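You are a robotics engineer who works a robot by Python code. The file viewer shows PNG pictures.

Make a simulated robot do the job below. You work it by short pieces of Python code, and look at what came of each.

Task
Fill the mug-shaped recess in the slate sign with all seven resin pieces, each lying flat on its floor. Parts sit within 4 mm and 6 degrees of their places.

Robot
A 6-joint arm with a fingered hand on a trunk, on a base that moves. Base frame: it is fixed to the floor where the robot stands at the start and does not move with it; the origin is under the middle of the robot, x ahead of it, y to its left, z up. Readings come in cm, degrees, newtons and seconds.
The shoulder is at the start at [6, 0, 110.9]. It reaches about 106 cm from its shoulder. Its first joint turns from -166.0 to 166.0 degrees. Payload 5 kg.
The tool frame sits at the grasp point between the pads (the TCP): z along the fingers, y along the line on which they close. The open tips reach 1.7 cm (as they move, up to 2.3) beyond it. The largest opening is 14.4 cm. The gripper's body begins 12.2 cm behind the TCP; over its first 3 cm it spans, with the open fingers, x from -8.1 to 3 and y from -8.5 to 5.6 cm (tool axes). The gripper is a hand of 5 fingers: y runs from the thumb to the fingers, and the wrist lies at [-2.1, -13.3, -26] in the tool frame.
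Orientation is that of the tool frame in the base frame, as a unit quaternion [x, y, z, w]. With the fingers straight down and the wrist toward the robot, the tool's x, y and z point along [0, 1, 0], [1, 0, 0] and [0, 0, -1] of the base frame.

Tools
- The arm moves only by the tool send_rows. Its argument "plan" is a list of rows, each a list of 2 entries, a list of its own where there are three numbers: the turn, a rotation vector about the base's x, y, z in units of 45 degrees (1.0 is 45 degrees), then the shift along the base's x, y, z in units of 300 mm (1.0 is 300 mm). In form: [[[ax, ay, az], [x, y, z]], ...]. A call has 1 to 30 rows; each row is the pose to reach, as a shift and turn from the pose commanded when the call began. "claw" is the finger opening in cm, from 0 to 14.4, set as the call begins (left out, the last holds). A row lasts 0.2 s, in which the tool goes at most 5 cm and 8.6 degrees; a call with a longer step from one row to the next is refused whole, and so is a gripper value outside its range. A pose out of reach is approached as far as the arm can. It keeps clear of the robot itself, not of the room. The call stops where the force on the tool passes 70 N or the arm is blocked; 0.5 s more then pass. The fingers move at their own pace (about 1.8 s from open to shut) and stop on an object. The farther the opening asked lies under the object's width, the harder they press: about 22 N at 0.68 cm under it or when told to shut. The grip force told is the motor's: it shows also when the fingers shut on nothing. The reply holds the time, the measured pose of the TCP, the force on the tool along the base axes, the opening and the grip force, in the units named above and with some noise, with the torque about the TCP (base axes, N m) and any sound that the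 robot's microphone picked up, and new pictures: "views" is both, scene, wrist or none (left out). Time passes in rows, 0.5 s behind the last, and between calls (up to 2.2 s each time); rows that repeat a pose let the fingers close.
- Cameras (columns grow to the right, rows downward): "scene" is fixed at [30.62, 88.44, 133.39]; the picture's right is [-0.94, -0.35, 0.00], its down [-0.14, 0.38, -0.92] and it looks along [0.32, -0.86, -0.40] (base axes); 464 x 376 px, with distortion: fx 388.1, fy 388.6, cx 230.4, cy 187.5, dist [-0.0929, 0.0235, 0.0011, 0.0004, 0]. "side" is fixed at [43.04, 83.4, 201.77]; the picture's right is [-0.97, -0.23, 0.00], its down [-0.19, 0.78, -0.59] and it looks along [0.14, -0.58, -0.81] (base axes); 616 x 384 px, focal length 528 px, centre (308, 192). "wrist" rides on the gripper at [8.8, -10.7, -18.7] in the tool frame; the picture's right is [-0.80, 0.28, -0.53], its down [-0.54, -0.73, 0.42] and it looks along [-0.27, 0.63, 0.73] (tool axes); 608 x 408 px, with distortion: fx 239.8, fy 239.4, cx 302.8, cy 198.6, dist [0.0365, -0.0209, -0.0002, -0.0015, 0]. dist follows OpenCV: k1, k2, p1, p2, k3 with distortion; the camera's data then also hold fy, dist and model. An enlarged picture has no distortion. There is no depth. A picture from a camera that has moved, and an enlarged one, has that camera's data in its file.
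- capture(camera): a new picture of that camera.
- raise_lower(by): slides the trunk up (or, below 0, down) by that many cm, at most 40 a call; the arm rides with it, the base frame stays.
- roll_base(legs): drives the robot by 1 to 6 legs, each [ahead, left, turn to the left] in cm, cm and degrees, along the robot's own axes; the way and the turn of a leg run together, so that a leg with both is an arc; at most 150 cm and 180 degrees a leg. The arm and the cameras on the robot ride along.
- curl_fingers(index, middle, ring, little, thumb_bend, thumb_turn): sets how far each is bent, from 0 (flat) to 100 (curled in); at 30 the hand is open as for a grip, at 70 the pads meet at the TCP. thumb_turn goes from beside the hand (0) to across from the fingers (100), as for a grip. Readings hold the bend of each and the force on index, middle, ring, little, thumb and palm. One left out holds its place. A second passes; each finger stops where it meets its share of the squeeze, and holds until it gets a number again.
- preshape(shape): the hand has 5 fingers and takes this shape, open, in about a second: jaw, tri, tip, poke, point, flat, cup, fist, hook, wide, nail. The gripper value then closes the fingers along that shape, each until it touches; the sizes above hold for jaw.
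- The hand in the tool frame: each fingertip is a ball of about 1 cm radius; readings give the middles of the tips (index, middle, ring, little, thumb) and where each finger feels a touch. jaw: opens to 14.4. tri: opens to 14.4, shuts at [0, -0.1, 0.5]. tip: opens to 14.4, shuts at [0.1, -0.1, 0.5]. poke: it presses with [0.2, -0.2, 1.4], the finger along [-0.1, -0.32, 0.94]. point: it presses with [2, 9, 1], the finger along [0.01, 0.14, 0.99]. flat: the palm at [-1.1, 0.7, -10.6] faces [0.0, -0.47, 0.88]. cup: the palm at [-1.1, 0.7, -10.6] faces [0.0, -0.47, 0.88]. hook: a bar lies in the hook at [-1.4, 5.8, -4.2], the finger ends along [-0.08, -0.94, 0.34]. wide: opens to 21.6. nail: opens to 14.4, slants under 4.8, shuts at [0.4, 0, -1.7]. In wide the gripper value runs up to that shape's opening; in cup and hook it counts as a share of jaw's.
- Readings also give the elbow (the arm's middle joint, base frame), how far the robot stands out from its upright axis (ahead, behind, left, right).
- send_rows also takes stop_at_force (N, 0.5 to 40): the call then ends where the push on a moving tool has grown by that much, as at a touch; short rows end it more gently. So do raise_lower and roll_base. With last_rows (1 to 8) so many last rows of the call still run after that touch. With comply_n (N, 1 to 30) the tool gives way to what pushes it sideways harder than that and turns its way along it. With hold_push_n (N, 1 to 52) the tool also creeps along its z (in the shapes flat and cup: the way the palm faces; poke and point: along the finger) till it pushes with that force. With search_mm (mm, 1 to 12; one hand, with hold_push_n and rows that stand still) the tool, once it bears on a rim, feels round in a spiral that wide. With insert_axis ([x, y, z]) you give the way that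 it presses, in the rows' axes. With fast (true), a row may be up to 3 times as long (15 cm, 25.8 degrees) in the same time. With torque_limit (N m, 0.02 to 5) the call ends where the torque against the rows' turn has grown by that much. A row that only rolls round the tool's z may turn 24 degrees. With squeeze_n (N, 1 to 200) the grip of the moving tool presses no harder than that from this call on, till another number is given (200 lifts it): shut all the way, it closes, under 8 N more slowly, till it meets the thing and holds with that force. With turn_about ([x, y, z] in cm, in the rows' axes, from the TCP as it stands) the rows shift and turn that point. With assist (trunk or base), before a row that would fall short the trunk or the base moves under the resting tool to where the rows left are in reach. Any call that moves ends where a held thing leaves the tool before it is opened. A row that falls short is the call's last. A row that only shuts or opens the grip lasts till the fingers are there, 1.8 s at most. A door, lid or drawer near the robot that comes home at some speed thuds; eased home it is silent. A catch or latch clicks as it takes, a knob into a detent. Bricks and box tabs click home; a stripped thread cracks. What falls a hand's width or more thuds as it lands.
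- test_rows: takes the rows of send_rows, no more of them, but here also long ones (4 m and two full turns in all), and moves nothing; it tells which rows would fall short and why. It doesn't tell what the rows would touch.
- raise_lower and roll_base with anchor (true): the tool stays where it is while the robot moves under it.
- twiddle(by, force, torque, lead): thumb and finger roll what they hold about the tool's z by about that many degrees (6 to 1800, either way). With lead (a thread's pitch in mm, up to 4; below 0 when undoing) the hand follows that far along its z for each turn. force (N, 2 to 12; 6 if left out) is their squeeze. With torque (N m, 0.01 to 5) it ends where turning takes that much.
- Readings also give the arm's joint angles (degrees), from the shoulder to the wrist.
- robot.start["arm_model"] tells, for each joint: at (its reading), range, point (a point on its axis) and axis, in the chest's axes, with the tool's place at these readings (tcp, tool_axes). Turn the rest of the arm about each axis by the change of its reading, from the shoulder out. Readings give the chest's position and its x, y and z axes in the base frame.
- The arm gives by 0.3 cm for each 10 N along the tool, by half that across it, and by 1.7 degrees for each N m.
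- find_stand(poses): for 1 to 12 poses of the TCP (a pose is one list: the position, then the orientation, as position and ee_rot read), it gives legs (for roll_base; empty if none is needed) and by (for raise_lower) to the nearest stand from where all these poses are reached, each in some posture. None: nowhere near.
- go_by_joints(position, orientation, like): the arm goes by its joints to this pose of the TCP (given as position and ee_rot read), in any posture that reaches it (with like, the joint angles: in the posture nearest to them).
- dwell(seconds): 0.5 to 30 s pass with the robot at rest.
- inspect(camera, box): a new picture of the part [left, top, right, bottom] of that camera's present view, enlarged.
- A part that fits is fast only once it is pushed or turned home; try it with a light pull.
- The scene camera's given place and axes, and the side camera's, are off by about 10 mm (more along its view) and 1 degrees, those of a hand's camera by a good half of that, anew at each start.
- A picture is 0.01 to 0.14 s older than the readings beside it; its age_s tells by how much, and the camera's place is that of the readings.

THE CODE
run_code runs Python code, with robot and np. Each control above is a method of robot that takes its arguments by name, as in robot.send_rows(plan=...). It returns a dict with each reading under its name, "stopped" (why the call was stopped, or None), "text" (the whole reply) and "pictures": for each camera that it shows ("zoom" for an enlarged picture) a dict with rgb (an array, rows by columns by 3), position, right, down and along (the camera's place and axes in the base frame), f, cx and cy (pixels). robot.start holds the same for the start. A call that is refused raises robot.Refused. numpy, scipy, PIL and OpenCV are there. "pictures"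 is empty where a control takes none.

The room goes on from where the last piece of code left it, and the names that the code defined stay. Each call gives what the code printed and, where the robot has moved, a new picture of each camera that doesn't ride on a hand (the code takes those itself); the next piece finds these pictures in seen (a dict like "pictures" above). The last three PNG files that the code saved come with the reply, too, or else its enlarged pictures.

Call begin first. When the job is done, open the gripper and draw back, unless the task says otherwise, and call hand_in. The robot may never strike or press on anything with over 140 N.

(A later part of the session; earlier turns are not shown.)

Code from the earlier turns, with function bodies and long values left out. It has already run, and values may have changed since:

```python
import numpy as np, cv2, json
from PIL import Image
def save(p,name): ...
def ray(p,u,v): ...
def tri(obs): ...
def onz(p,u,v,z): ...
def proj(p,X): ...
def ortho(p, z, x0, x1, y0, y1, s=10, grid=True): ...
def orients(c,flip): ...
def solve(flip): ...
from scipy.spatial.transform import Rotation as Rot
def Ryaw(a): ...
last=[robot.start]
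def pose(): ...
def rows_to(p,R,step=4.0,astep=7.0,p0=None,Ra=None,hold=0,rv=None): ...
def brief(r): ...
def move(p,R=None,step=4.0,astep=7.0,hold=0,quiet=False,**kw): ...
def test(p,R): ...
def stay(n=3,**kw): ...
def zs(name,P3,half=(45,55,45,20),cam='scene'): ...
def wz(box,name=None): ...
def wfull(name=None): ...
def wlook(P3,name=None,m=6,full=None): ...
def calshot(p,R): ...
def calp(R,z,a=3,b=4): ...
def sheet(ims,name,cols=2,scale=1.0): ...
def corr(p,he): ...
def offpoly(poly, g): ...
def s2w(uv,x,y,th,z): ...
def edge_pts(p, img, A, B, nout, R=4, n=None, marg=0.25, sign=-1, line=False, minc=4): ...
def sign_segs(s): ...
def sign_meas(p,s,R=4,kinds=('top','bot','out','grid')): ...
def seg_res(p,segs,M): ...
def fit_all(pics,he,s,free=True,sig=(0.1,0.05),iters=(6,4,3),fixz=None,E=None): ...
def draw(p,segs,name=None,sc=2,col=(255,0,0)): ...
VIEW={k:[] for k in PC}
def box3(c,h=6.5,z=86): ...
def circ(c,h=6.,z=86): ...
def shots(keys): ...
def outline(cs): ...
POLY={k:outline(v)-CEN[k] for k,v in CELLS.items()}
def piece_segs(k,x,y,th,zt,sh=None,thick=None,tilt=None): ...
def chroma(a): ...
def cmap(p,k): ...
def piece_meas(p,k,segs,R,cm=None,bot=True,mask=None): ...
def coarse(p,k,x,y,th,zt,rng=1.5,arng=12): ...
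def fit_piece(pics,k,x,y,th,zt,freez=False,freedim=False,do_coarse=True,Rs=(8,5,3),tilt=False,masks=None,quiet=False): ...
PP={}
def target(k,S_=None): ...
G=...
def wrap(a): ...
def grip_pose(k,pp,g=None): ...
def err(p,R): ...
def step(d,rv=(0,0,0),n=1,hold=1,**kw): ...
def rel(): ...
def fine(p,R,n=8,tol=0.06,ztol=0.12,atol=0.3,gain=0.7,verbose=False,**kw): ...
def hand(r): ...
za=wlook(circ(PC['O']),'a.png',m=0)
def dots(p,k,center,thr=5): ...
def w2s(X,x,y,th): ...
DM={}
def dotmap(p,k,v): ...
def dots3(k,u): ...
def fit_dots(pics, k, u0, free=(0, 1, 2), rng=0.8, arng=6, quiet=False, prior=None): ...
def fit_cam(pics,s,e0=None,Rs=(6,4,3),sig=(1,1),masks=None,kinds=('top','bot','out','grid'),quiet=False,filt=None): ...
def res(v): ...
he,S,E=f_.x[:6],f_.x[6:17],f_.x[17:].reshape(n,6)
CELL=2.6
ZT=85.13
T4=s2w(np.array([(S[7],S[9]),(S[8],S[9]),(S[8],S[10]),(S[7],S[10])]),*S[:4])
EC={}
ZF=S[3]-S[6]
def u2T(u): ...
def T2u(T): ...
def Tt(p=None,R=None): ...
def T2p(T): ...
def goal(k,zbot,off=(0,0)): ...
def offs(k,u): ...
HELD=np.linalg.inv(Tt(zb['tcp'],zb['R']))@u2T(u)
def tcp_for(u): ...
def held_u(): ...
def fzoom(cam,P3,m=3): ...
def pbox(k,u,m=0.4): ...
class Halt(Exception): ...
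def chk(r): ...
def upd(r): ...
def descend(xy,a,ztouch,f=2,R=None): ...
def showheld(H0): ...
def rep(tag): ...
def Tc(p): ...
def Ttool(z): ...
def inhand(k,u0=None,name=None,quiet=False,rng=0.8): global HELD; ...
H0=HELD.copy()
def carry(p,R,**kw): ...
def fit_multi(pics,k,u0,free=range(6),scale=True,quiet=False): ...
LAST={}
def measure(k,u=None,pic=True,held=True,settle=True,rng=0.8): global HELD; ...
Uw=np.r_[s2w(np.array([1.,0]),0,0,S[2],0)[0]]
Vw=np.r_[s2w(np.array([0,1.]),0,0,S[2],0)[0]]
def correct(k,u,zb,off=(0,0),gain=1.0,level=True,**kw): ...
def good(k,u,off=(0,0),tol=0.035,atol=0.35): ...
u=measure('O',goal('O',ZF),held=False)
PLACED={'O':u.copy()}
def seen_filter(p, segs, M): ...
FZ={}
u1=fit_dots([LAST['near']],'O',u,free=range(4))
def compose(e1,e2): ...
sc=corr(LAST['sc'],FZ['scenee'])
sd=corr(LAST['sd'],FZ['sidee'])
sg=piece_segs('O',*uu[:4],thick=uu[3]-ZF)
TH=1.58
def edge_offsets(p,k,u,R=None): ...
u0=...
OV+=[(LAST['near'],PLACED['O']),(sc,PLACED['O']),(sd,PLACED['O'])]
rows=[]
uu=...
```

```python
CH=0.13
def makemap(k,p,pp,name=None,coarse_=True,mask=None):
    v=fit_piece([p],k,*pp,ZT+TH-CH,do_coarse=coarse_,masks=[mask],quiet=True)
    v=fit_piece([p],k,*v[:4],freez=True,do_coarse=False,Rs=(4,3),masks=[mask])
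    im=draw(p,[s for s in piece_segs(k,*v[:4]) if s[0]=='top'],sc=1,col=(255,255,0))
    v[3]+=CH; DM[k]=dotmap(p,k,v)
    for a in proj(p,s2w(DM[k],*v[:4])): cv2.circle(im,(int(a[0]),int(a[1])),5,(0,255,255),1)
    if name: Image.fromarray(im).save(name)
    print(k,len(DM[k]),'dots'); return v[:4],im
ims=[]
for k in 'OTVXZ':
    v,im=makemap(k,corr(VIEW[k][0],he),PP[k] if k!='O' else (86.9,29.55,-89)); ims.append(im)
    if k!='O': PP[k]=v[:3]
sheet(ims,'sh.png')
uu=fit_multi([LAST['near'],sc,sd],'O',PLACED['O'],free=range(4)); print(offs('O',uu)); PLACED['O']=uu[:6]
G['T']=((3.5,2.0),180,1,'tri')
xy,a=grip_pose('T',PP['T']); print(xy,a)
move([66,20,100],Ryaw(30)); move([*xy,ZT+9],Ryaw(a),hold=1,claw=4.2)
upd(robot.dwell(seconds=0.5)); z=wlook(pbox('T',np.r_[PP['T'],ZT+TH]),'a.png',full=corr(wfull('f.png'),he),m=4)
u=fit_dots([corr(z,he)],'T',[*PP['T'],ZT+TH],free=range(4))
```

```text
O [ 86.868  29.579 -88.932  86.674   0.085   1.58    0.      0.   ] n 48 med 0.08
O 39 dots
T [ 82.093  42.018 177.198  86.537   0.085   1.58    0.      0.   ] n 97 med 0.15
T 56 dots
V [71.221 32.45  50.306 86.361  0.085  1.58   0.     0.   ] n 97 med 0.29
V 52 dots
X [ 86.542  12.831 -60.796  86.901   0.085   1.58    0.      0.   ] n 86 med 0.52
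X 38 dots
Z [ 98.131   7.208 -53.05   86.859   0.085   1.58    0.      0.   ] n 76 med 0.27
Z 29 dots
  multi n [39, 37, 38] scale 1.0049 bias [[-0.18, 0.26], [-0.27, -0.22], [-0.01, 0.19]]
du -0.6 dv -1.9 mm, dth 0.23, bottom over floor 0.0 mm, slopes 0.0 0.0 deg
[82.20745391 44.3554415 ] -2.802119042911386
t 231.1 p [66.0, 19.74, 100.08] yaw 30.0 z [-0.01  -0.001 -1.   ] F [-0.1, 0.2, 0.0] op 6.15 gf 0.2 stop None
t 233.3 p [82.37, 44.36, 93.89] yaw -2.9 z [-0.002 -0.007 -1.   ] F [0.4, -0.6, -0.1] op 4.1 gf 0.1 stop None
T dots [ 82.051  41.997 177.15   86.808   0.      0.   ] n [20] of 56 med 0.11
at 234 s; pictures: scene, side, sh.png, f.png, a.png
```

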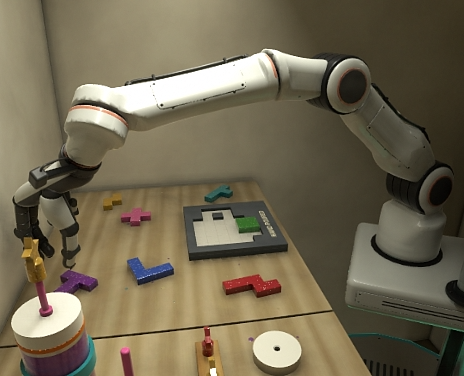

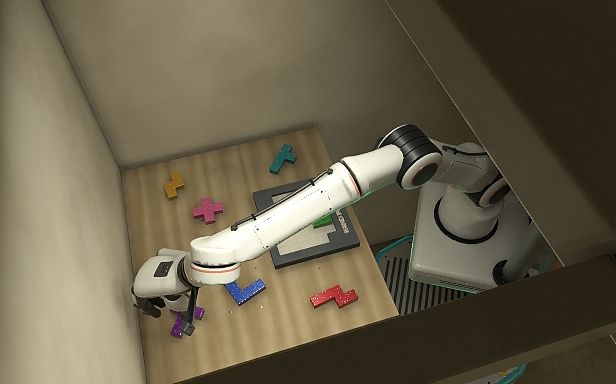

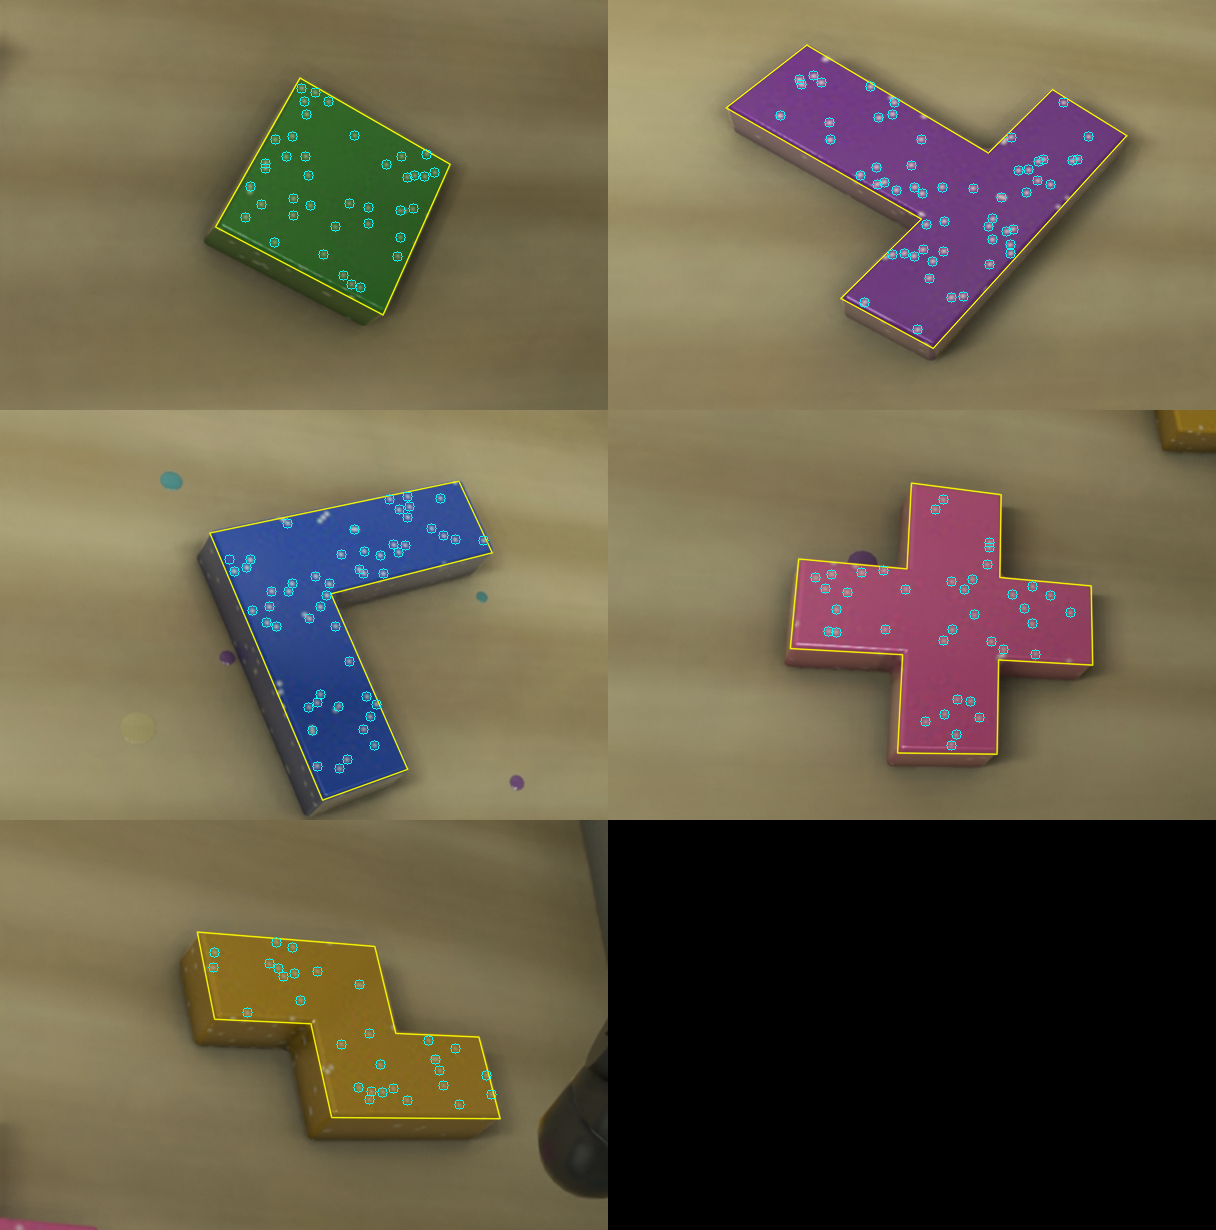

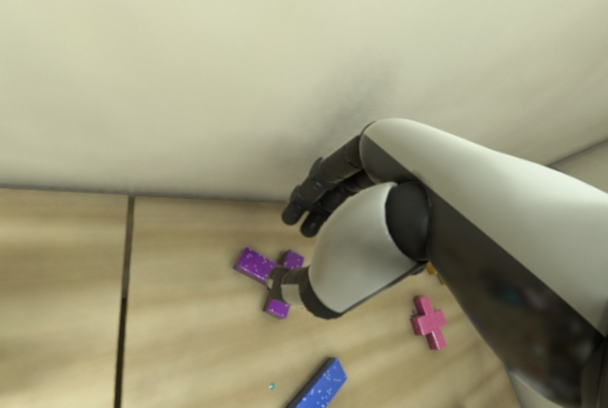

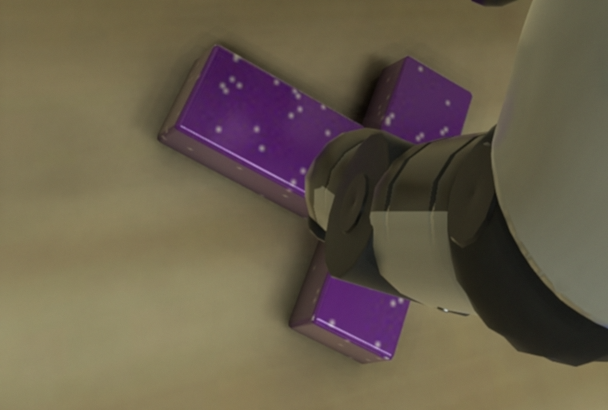

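```python
def pick(k,ztouch=86.75,sq=12,shift=0.25):
    global H0
    xy,a=grip_pose(k,PP[k]); xy=xy+shift*np.array([np.cos(np.radians(a)),np.sin(np.radians(a))])
    descend(xy,a,ztouch)
    r=stay(8,claw=0,squeeze_n=sq); brief(r); hand(r)
    u,z=inhand(k,np.r_[PP[k],ZT+TH,0,0]); H0=HELD.copy(); showheld(H0)
    step([0,0,0.8],n=3); u,z=inhand(k,name='a.png'); showheld(H0)
    upd(robot.dwell(seconds=1)); u,z=inhand(k,name='a.png',quiet=True); showheld(H0); hand(last[0])
    return u
PP['T']=u[:3]
u=pick('T',shift=0.15)
zs('c.png',[*u[:2],ZT+2],half=(30,30,30,18));
```

```text
t 235.5 p [82.18, 44.29, 89.51] yaw -2.8 z [ 0.004  0.004 -1.   ] F [-0.2, -0.2, -0.2] op 4.1 gf 0.0 stop None
fine 4 [0.037 0.006 0.13 ] [ 0.    0.   -0.09]
t 241.9 p [82.47, 44.31, 86.86] yaw -2.8 z [-0.001  0.001 -1.   ] F [-0.9, -0.3, 1.8] op 4.21 gf 0.1 stop stopped in row 11: the force on the tool changed by as much as was asked; the commanded pose now lies on the row's line, as far along as the tool got
  op 4.21 ff [0.1, 0.0, 0.0, 0.0, 1.2, 0.1] tips [[1.25, 3.1, 0.6], [-1.26, 3.22, 0.49], [-0.01, -3.22, 0.36]] touch [None, None, None, None, [0.47, -3.66, 1.84]]
t 244.0 p [82.46, 44.41, 86.76] yaw -2.8 z [ 0.  0. -1.] F [-1.0, 0.3, 0.8] op 1.94 gf 11.9 stop None
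  op 1.94 ff [6.2, 5.6, 0.1, 0.0, 13.0, 0.1] tips [[1.3, 1.82, 0.53], [-1.26, 1.92, 0.57], [0.0, -2.24, 0.35]] touch [[1.27, 1.04, 0.66], [-1.13, 1.13, 0.61], None, None, [-0.04, -1.57, 0.53]]
T dots [ 82.18   42.151 176.08   86.942  -0.004   0.001] n [14] of 56 med 0.12
   held [-2.395 -0.273 -0.094] rot [0. 0. 0.] op 1.94 gf 11.9 [6.2, 5.6, 0.1, 0.0, 13.0, 0.1]
T dots [ 82.102  42.023 176.069  87.646  -0.006   0.007] n [13] of 56 med 0.11
   held [-2.401 -0.272 -0.062] rot [0.18 0.25 0.14] op 1.93 gf 11.5 [6.0, 5.5, 0.0, 0.1, 11.5, 0.0]
   held [-2.399 -0.275 -0.064] rot [0.2  0.28 0.15] op 1.93 gf 11.9 [6.1, 5.5, 0.0, 0.0, 11.5, 0.1]
  op 1.93 ff [6.1, 5.5, 0.0, 0.0, 11.5, 0.1] tips [[1.3, 1.82, 0.53], [-1.26, 1.92, 0.57], [0.0, -2.24, 0.35]] touch [[1.32, 1.11, 0.67], [-1.24, 1.11, 0.61], None, None, [-0.04, -1.39, 0.42]]
at 246 s; pictures: scene, side, a.png, c.png
```

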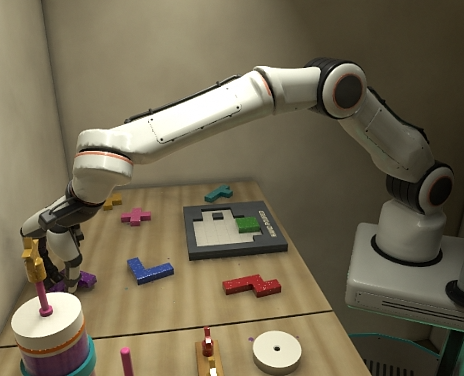

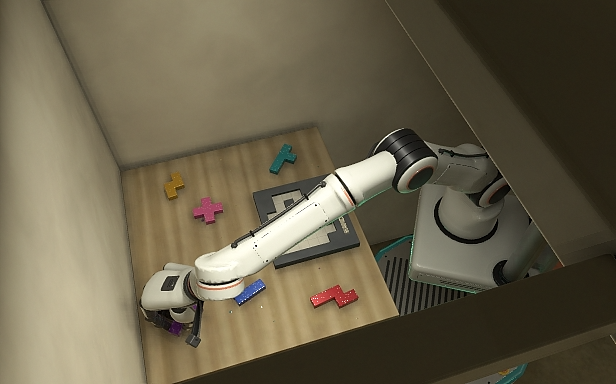

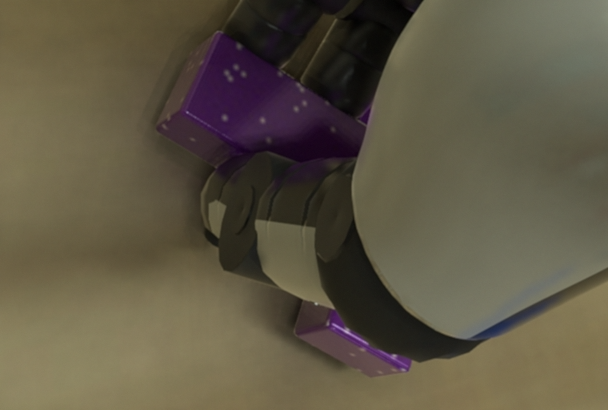

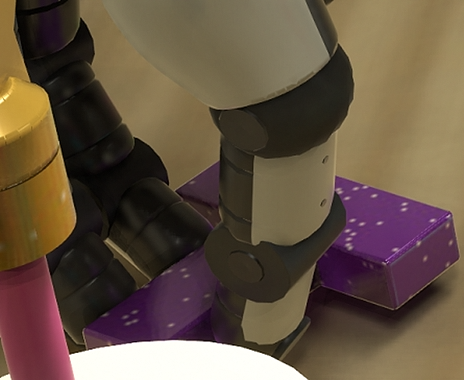

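```python
def measure(k,u=None,pic=True,held=True,settle=True,rng=0.8,free=range(6)):
    global HELD
    if settle: upd(robot.dwell(seconds=0.5))
    u=held_u() if u is None else u; F=corr(wfull(),he)
    wide=wlook(T4,full=F,m=4); near=wlook(pbox(k,u),full=F,m=4)
    sc=fzoom('scene',pbox(k,u)); sd=fzoom('side',pbox(k,u))
    keep=PLACED.get(k); PLACED[k]=u
    e=fit_cam([corr(wide,he),corr(near,he)],S,sig=(0.3,0.2),Rs=(5,3,2),quiet=True,filt=seen_filter); N_=corr(corr(near,he),e)
    if keep is None: PLACED.pop(k)
    else: PLACED[k]=keep
    LAST.update(wide=corr(corr(wide,he),e),near=N_,sc=sc,sd=sd,e=e)
    if pic: sheet([wide['rgb'],near['rgb'],sc['rgb'],sd['rgb']],'m.png')
    u1=fit_dots([N_],k,u,free=free,quiet=True,rng=rng)
    u2=fit_multi([N_,sc,sd],k,u1,free=free)
    print('  wrist',offs(k,u1),'e',e.round(2)); print('  ALL  ',offs(k,u2))
    if held: HELD=np.linalg.inv(Tt())@u2T(u2)
    LAST.update(u=u2[:6],scale=u2[6])
    return u2[:6]
step([0,0,3.6],n=6)
p,R=tcp_for(goal('T',ZF+TH+1.3,(0,0.1))); p0,Ra=pose()
carry([72,28,p[2]],Ryaw(30)); hand(last[0])
carry(p,R,hold=1); hand(last[0])
u=measure('T')
```

```text
t 252.0 p [72.03, 27.84, 90.58] yaw 29.7 z [ 0.007  0.    -1.   ] F [0.1, -0.3, -1.4] op 1.94 gf 11.9 stop None
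  op 1.94 ff [6.8, 5.2, 0.1, 0.0, 12.0, 0.1] tips [[1.22, 1.85, 0.59], [-1.26, 1.92, 0.57], [-0.05, -2.35, 0.45]] touch [[1.2, 1.15, 0.68], [-1.2, 1.16, 0.62], None, None, [-0.01, -1.35, 0.41]]
t 259.1 p [64.43, 11.92, 90.96] yaw 121.3 z [ 0.     0.006 -1.   ] F [1.3, -0.4, -1.2] op 1.97 gf 11.9 stop None
  op 1.97 ff [6.7, 6.0, 0.0, 0.1, 12.7, 0.1] tips [[1.19, 1.95, 0.46], [-1.29, 1.85, 0.61], [-0.05, -2.35, 0.45]] touch [[1.33, 1.06, 0.47], [-1.36, 1.05, 0.62], None, None, [-0.07, -1.34, 0.4]]
  multi n [11, 10, 16] scale 1.0065 bias [[0.16, 0.2], [0.24, -0.07], [0.02, 0.0]]
  wrist du -0.6 dv 2.2 mm, dth -0.52, bottom over floor 27.9 mm, slopes -1.7 -1.0 deg e [-0.04 -0.36  0.09  0.14 -0.08 -0.13]
  ALL   du -0.7 dv 1.8 mm, dth -0.80, bottom over floor 27.4 mm, slopes -1.8 -0.3 deg
at 260 s; pictures: scene, side, m.png
```

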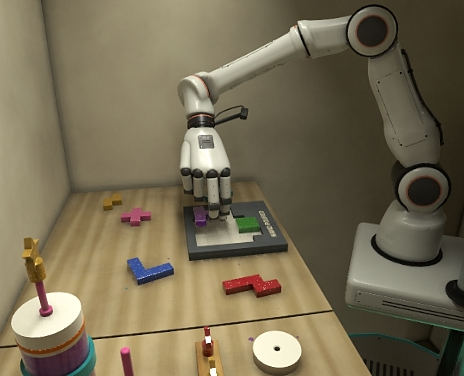

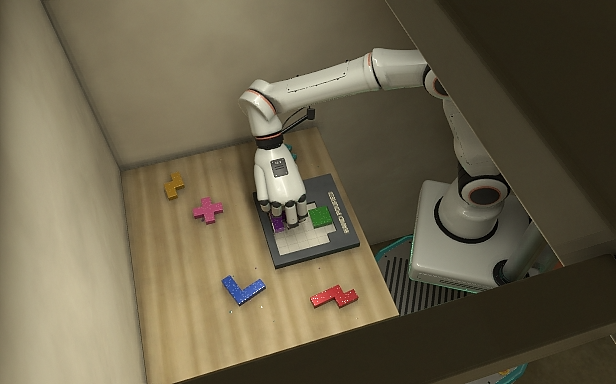

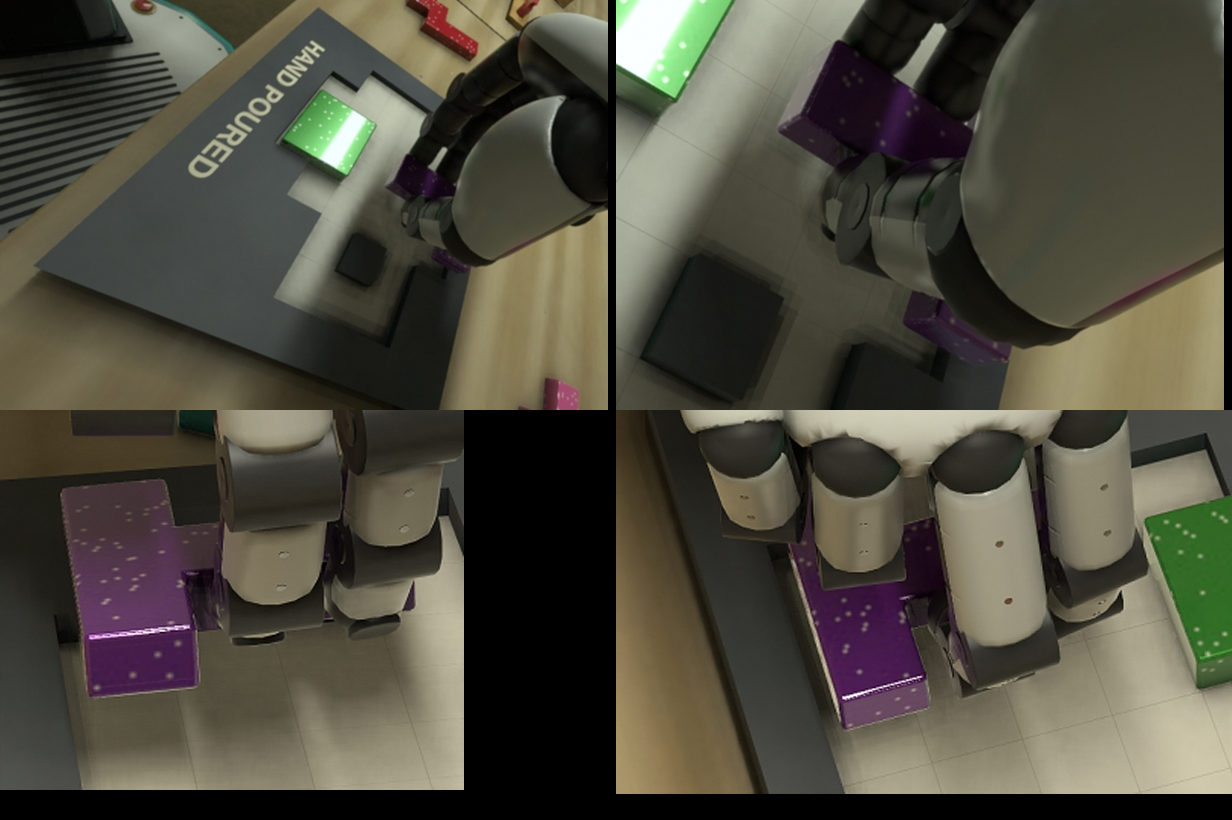

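```python
dots.__defaults__=(3,)
off=(-0.06,0.10)
correct('T',u,1.15,off); u=measure('T')
correct('T',u,0.45,off); u=measure('T')
```

```text
move [  0.8   0.  -16.7] [ 0.29 -1.81  0.79] F [-0.4, 0.3, 0.3] ff [5.7, 5.8, 0.0, 0.0, 11.5, 0.1] 
  multi n [11, 11, 19] scale 1.0047 bias [[0.17, 0.25], [0.34, -0.25], [-0.06, 0.19]]
  wrist du 0.2 dv 1.1 mm, dth 0.75, bottom over floor 11.5 mm, slopes 0.8 -0.8 deg e [-0.06 -0.41  0.08  0.09 -0.18 -0.21]
  ALL   du 0.2 dv 0.8 mm, dth 0.55, bottom over floor 11.1 mm, slopes 0.3 -0.5 deg
move [-0.7  0.8 -6.5] [ 0.5   0.26 -0.55] F [-1.5, -1.7, -0.4] ff [5.7, 5.9, 0.0, 0.0, 11.5, 0.0] 
  multi n [11, 10, 16] scale 1.0025 bias [[0.15, 0.09], [0.12, 0.02], [-0.08, 0.05]]
  wrist du -0.7 dv 1.4 mm, dth 0.29, bottom over floor 5.2 mm, slopes 0.4 -0.8 deg e [-0.04 -0.55  0.26  0.16 -0.02 -0.05]
  ALL   du -0.9 dv 1.1 mm, dth 0.17, bottom over floor 4.8 mm, slopes 0.3 -0.3 deg
at 265 s; pictures: scene, side, m.png
```

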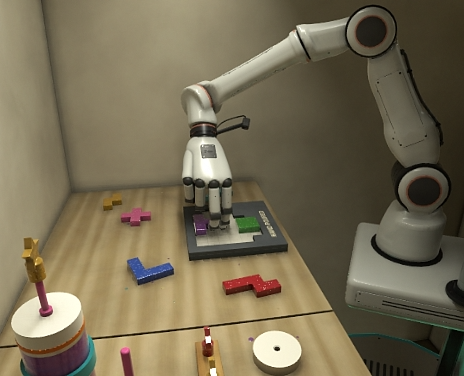

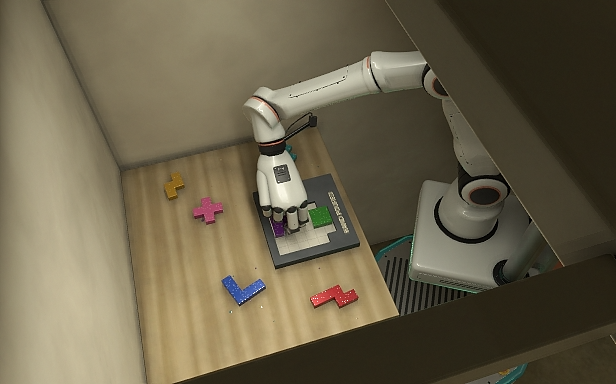

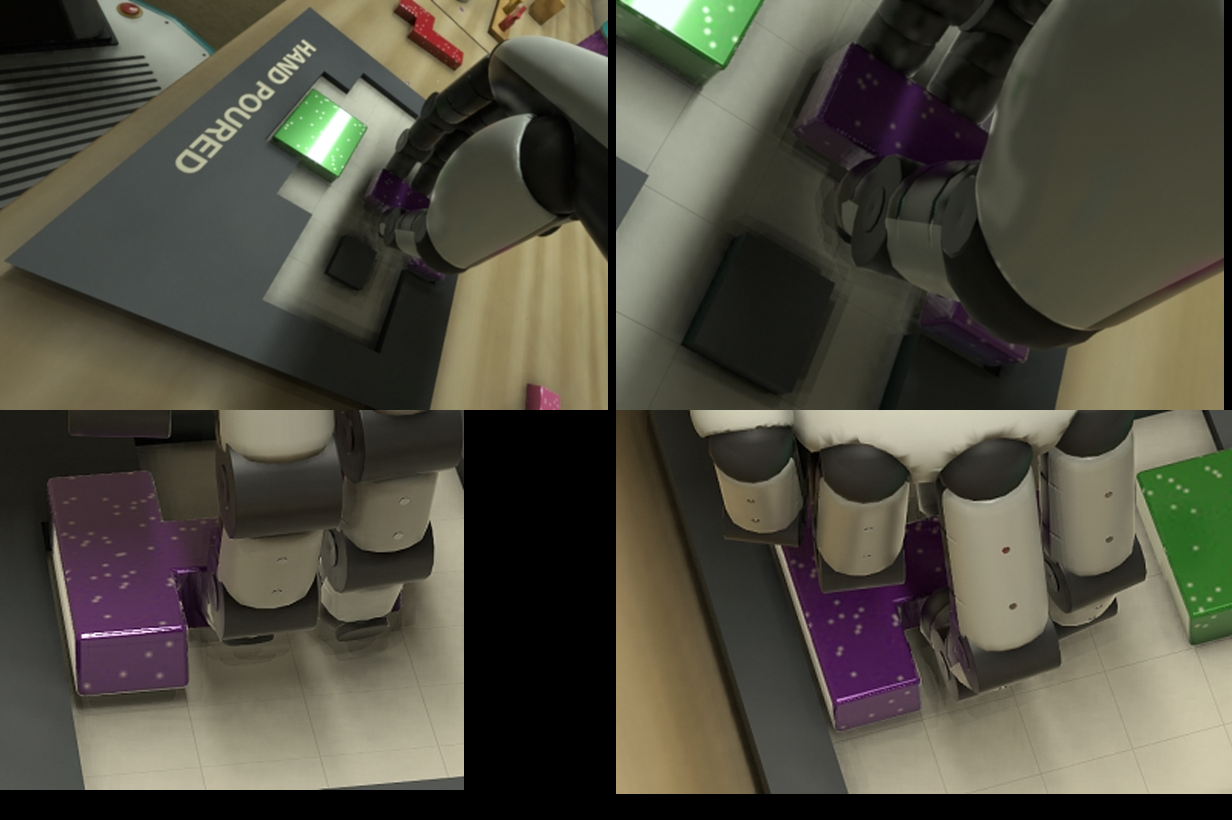

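```python
off=(0.0,-0.08)
correct('T',u,0.22,off); u=measure('T')
if not good('T',u,off): correct('T',u,0.15,off); u=measure('T')
correct('T',u,-0.05,off,stop_at_force=2); u=measure('T'); hand(last[0])
```

```text
move [ 2.1  0.3 -2.5] [ 0.25  0.31 -0.17] F [-0.3, -1.0, -0.6] ff [5.4, 5.8, 0.1, 0.0, 11.5, 0.0] STOP
  multi n [11, 11, 16] scale 1.0067 bias [[0.19, 0.2], [0.28, -0.08], [-0.07, 0.12]]
  wrist du -0.2 dv -0.1 mm, dth 0.06, bottom over floor 3.9 mm, slopes -0.1 -0.2 deg e [ 0.03 -0.32 -0.01 -0.01 -0.01 -0.11]
  ALL   du -0.5 dv -0.6 mm, dth -0.14, bottom over floor 3.2 mm, slopes -0.4 0.4 deg
move [ 0.4 -0.3 -1.8] [-0.39 -0.41  0.14] F [-1.7, -0.2, 0.5] ff [5.7, 5.5, 0.0, 0.0, 11.4, 0.0] 
  multi n [12, 10, 17] scale 1.0062 bias [[0.15, 0.3], [0.22, -0.12], [-0.02, 0.17]]
  wrist du 0.3 dv -0.1 mm, dth 0.03, bottom over floor 1.3 mm, slopes 1.0 -0.4 deg e [-0.04 -0.49 -0.01  0.03 -0.02 -0.09]
  ALL   du 0.3 dv -0.4 mm, dth -0.10, bottom over floor 1.2 mm, slopes 0.8 0.1 deg
move [ 0.2  0.4 -1.4] [-0.07  0.84  0.1 ] F [-1.8, -1.5, -0.2] ff [5.7, 5.5, 0.1, 0.0, 11.4, 0.0] STOP
  multi n [12, 10, 17] scale 1.0053 bias [[0.14, 0.17], [0.06, -0.02], [-0.02, 0.03]]
  wrist du 0.4 dv -0.2 mm, dth 0.09, bottom over floor 1.5 mm, slopes 0.2 -0.8 deg e [-0.08 -0.53  0.11  0.12 -0.1  -0.15]
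  ALL   du 0.2 dv -0.6 mm, dth -0.07, bottom over floor 1.0 mm, slopes 0.1 -0.3 deg
  op 1.98 ff [5.8, 5.4, 0.1, 0.1, 11.5, 0.0] tips [[1.27, 1.88, 0.49], [-1.15, 1.77, 0.6], [0.07, -2.32, 0.39]] touch [[1.28, 1.15, 0.53], [-1.2, 1.11, 0.62], None, None, [-0.02, -1.46, 0.4]]
at 270 s; pictures: scene, side, m.png
```

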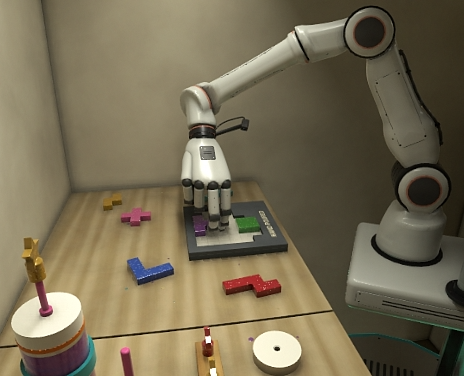

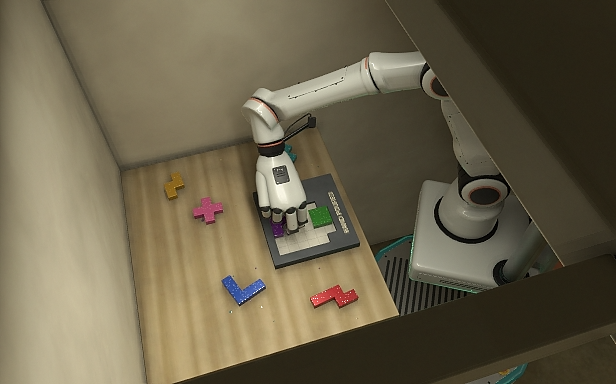

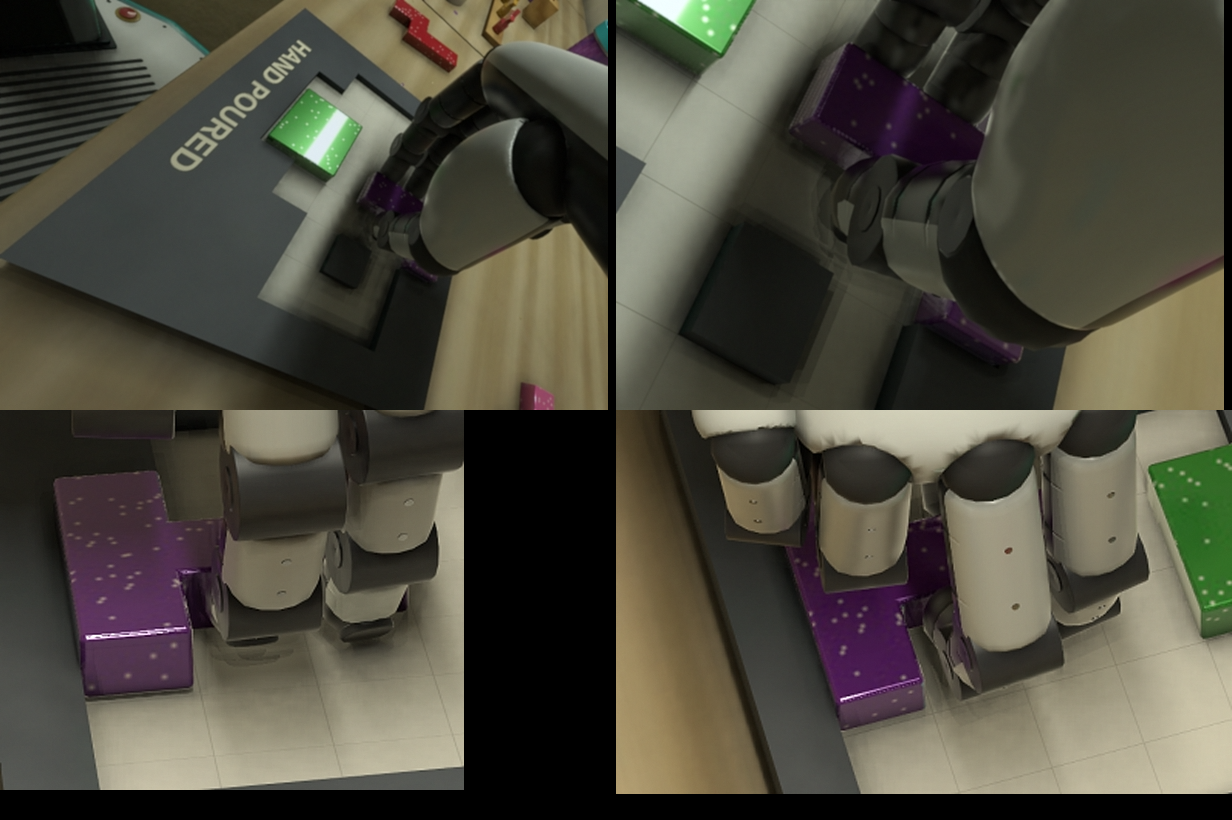

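```python
r=stay(5,claw=3.2); hand(r); brief(r)
step([0,0,2],n=5,stop_at_force=3); step([0,0,5],n=3)
PLACED['T']=u.copy()
def lookpose(k,a=30,z=97):
    R=Ryaw(a); M=R.as_matrix(); p=np.r_[target(k)[:2],0]-5.5*M[:,0]+3*M[:,1]; p[2]=z; return p,R
move(*lookpose('T'),hold=1,claw=7)
u=measure('T',goal('T',ZF),held=False,free=range(4)); PLACED['T']=u
sg=[s for s in piece_segs('T',u[0],u[1],u[2],u[3]-CH) if s[0]=='top']
draw(LAST['near'],sg+[s for s in sign_segs(S) if s[0]=='top'],'e.png');
```

```text
op 2.99 ff [0.1, 0.0, 0.0, 0.0, 0.1, 0.0] tips [[1.29, 2.58, 0.55], [-1.22, 2.72, 0.61], [0.12, -2.79, 0.47]] touch None
t 271.5 p [64.72, 11.9, 88.27] yaw 121.9 z [ 0.031  0.015 -0.999] F [-0.6, -0.7, -1.2] op 2.99 gf 0.1 stop None
t 277.3 p [72.04, 9.86, 97.19] yaw 29.7 z [ 0.002  0.003 -1.   ] F [0.4, 0.4, 0.9] op 6.51 gf 0.0 stop None
  multi n [52, 41, 53] scale 0.9999 bias [[-0.12, 0.29], [-0.14, -0.24], [-0.12, 0.19]]
  wrist du 0.2 dv -0.9 mm, dth 0.04, bottom over floor -0.1 mm, slopes 0.0 0.0 deg e [-0.05 -0.17  0.08  0.13  0.11  0.08]
  ALL   du 0.2 dv -0.7 mm, dth 0.02, bottom over floor 0.0 mm, slopes 0.0 0.0 deg
at 278 s; pictures: scene, side, m.png, e.png
```

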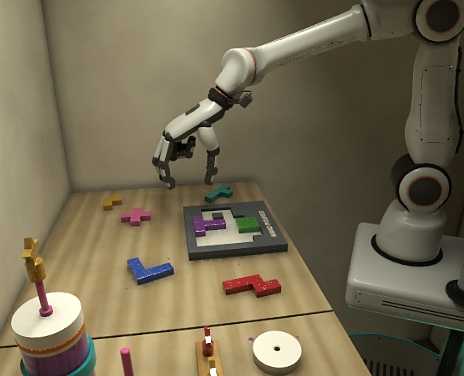

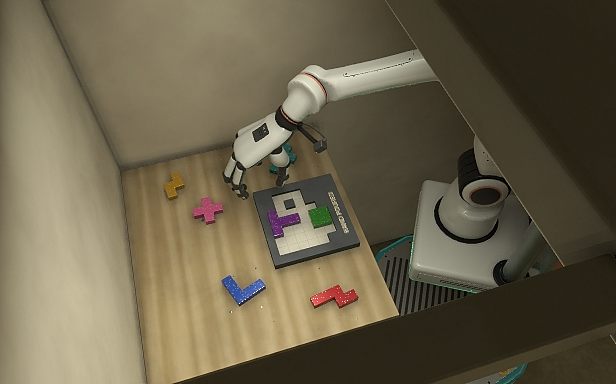

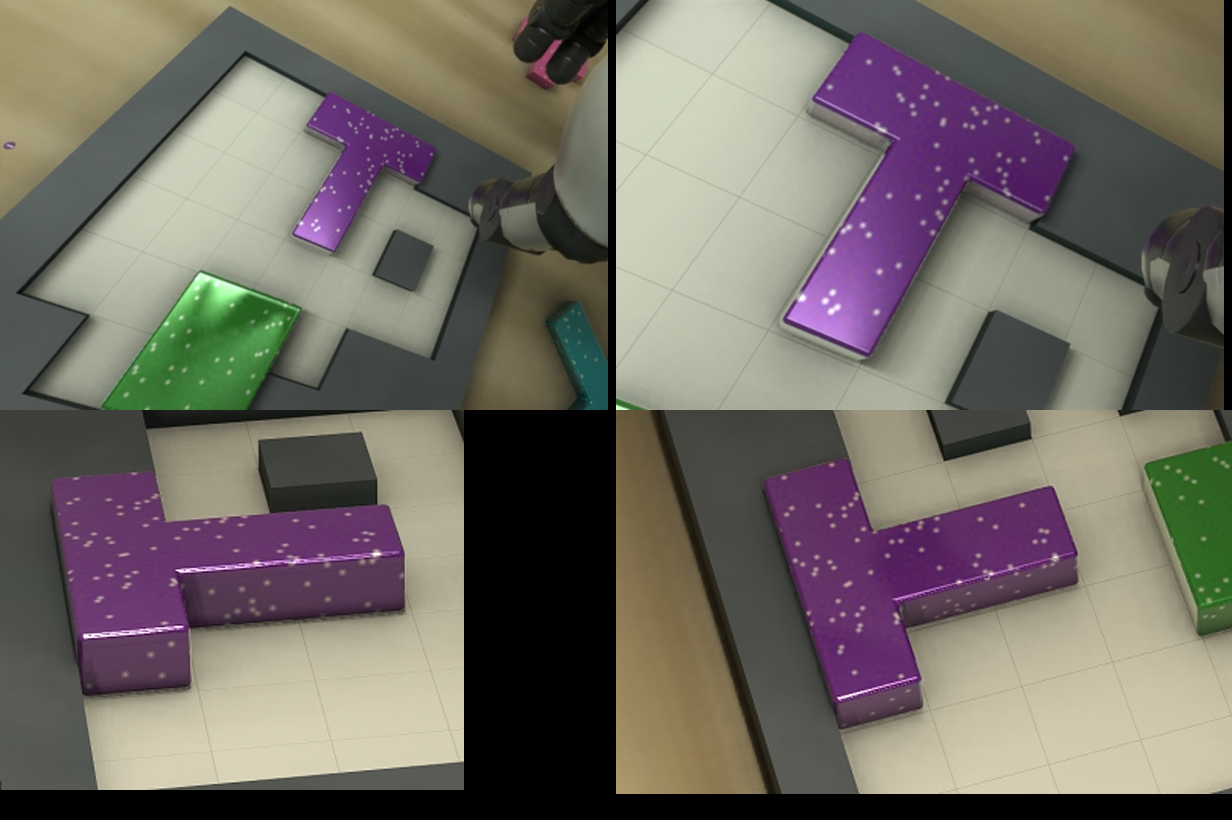

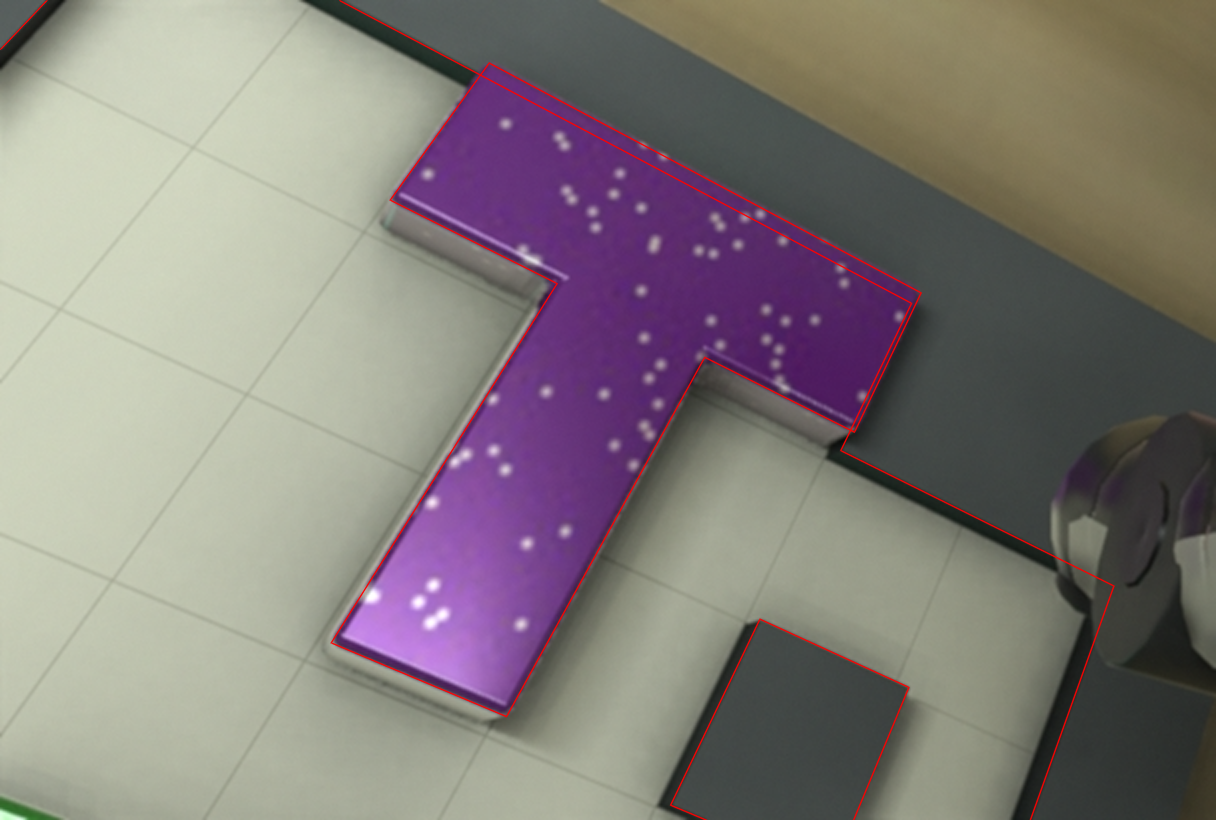

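```python
r=upd(robot.preshape(shape='poke')); print(r['text'])
def poke_tcp(xy,z,a):
    R=Ryaw(a); return np.r_[xy,z]-R.apply([0.2,-0.2,1.4]),R
def cellxy(cu,cv): return s2w(np.array([cu,cv])*CELL,*S[:4])[0,:2]
p,R=poke_tcp(cellxy(3,5),ZF+TH+3,30); move(p,R,hold=1)
zs('c.png',p,half=(45,55,45,30)); wlook(pbox('O',PLACED['O'],2),'a.png');
```

```text
clock: 279.4
position: [72.15, 9.75, 97.08]
ee_rot: [0.502, 0.865, 0.001, 0.002]
ft_force: [0.5, 0.2, 0.6]
moment: [0.0, -0.06, 0.02]
opening: 0.0
gripper_force: 0.0
shape: poke
bend: [67.0, 92.0, 92.0, 93.0, 100.0, 97.0]
finger forces: [0.1, 0.0, 0.0, 0.0, 0.0, 0.0]
fingertips: [[0.2, 0.96, 0.67], [-1.29, -0.44, -6.42], [-3.46, -1.18, -7.1], [-5.48, -1.17, -8.1], [1.33, 0.09, -5.65]]
joint angles: [-7.1, -2.4, 0.0, 114.1, 13.0, 41.3, -48.9]
elbow: [22.14, -3.61, 134.74]
trunk travel left (down, up): [-40.0, 19.0]
robot x, y, heading: [13.81, -3.85, -0.1]
stands out: [65.7, 31.9, 31.9, 31.9]
chest position: [13.92, -4.0, 99.17]
chest axes: [[1.0, 0.0002, -0.0006], [-0.0002, 1.0, -0.0006], [0.0006, 0.0006, 1.0]]
t 281.4 p [57.52, 8.78, 92.83] yaw 29.9 z [-0.002 -0.003 -1.   ] F [-0.2, -0.6, -0.2] op 0.0 gf 0.0 stop None
at 281 s; pictures: scene, side, c.png, a.png
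```

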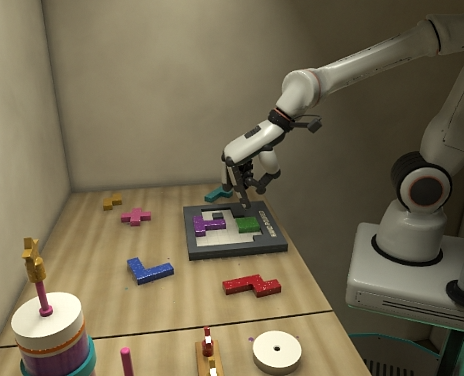

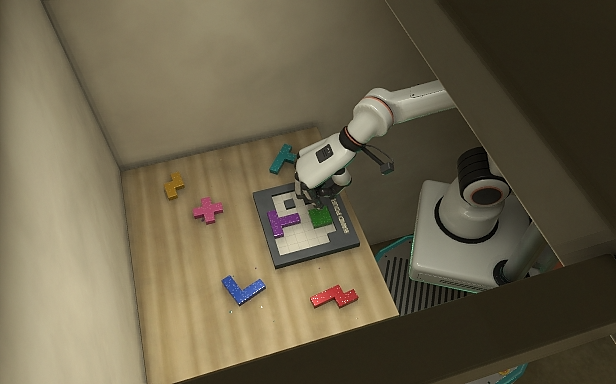

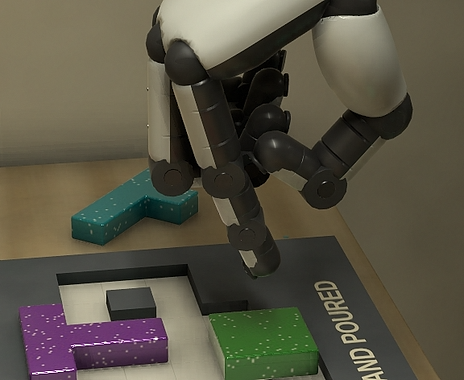

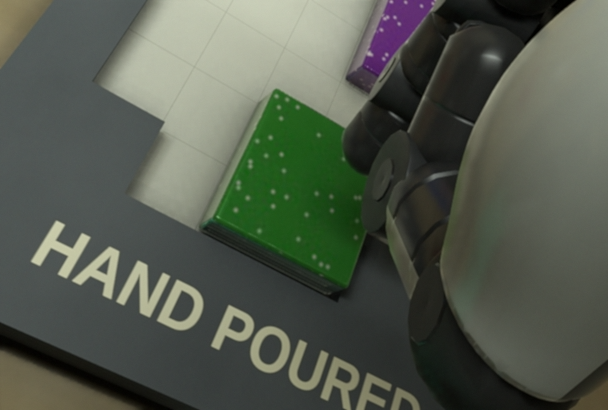

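```python
print(last[0]['fingertips'][0])
step([0,0,-2.2],n=5,hold=0,stop_at_force=2.5)
r=step([0,0,-1.4],n=14,hold=0,stop_at_force=2.5); brief(r); hand(r)
for i in range(3):
    r=step((Uw*0.6+Vw*0.8)*0.18,n=3,hold=1,hold_push_n=2.5); print(r['mean force'] if 'mean force' in r else r['ft_force'],r['position'],r['finger forces'],r['stopped'])
    sc=fzoom('scene',pbox('O',PLACED['O'])); sd=fzoom('side',pbox('O',PLACED['O']))
    uu=fit_multi([sc,sd],'O',PLACED['O'],free=range(3),scale=False); PLACED['O']=uu[:6]; print(offs('O',uu))
save(sc,'c.png')
```

```text
[0.38, -0.03, 0.4]
t 285.4 p [57.48, 8.86, 89.51] yaw 29.9 z [-0.002 -0.003 -1.   ] F [0.5, -0.4, 0.6] op 0.0 gf 0.2 stop stopped in row 10: the force on the tool changed by as much as was asked; the commanded pose now lies on the row's line, as far along as the tool got
  op 0.0 ff [0.1, 0.1, 0.1, 0.0, 0.1, 0.0] tips [[0.34, -0.24, 0.33], [-1.3, -0.44, -6.7], [0.81, -0.58, -5.82]] touch None
[-0.7, -0.5, 3.1] [57.37, 8.61, 89.6] [3.3, 0.1, 0.0, 0.1, 0.0, 0.0] None
  multi n [27, 30] scale 1.0000 bias [[0.21, -0.07], [-0.24, 0.04]]
du -0.7 dv -2.0 mm, dth 0.21, bottom over floor 0.0 mm, slopes 0.0 0.0 deg
[-0.6, 1.0, 1.8] [57.28, 8.49, 89.62] [1.8, 0.1, 0.0, 0.0, 0.1, 0.0] None
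  multi n [29, 30] scale 1.0000 bias [[0.18, 0.11], [-0.26, -0.09]]
du -0.7 dv -2.0 mm, dth 0.22, bottom over floor 0.0 mm, slopes 0.0 0.0 deg
[-0.7, -1.1, 3.9] [57.13, 8.31, 89.55] [3.6, 0.0, 0.1, 0.1, 0.0, 0.1] None
  multi n [29, 29] scale 1.0000 bias [[0.23, 0.11], [-0.27, -0.11]]
du -0.7 dv -2.0 mm, dth 0.21, bottom over floor 0.0 mm, slopes 0.0 0.0 deg
at 289 s; pictures: scene, side, c.png
```

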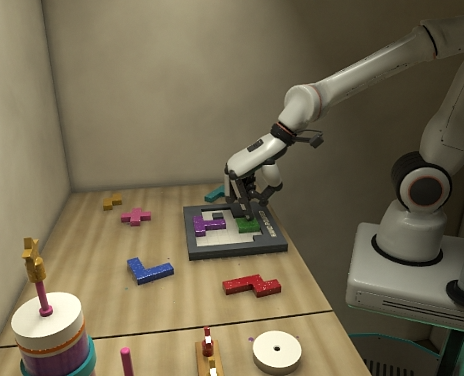

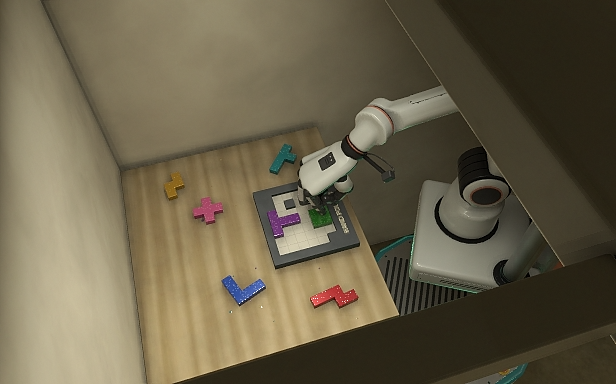

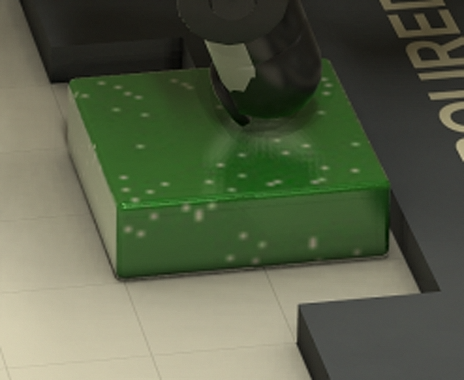

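```python
def fixedpose(k,u=None,free=range(3)):
    u=PLACED[k] if u is None else u
    sc=fzoom('scene',pbox(k,u)); sd=fzoom('side',pbox(k,u)); LAST.update(sc=sc,sd=sd)
    uu=fit_multi([sc,sd],k,u,free=free,scale=False,quiet=True)[:6]; PLACED[k]=uu; print(' ',k,offs(k,uu)); return uu
def ball_tcp(uv_cm,znail,a):
    R=Ryaw(a); xy=s2w(np.array(uv_cm),*S[:4])[0,:2]-R.apply([0.34,-0.2,0])[:2]; return np.r_[xy,znail+1.42],R
def side_push(uv_cm,dirw,dist,a,k,znail=None,f=3):
    znail=ZF+0.2 if znail is None else znail
    p,R=ball_tcp(uv_cm,znail,a); up=np.r_[p[:2],ZF+TH+1.42+1.0]
    move(up,R,step=2.5,astep=6,quiet=True); fine(up,R,tol=0.08,ztol=0.2,atol=0.5)
    r=step([0,0,p[2]-pose()[0][2]],n=12,hold=0,stop_at_force=3)
    if r['stopped']: brief(r); hand(r)
    if r['stopped'] and pose()[0][2]>p[2]+0.3: raise Halt('blocked going down')
    r=step(dirw*dist,n=int(dist/0.06),hold=0,stop_at_force=f); print(r['ft_force'],r['finger forces'],r.get('touch'),r['stopped'] and r['stopped'][:18])
    return r
def push_back(dirw):
    step(-dirw*0.3,n=2,hold=0); step([0,0,ZF+TH+1.42+1.2-pose()[0][2]],n=4,hold=0)
step([0,0,1.2],n=2)
side_push((2.5*CELL,4*CELL-0.11-1.4),Vw,0.95,30,'O'); fixedpose('O'); save(LAST['sc'],'c.png')
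```

```text
fine 4 [-0.004 -0.033  0.039] [-0.26  0.02  0.16]
[-0.5, -0.7, 0.7] [0.0, 0.0, 0.1, 0.0, 0.0, 0.0] None None
  O du -0.5 dv 0.2 mm, dth 1.21, bottom over floor 0.0 mm, slopes 0.0 0.0 deg
at 299 s; pictures: scene, side, c.png
```

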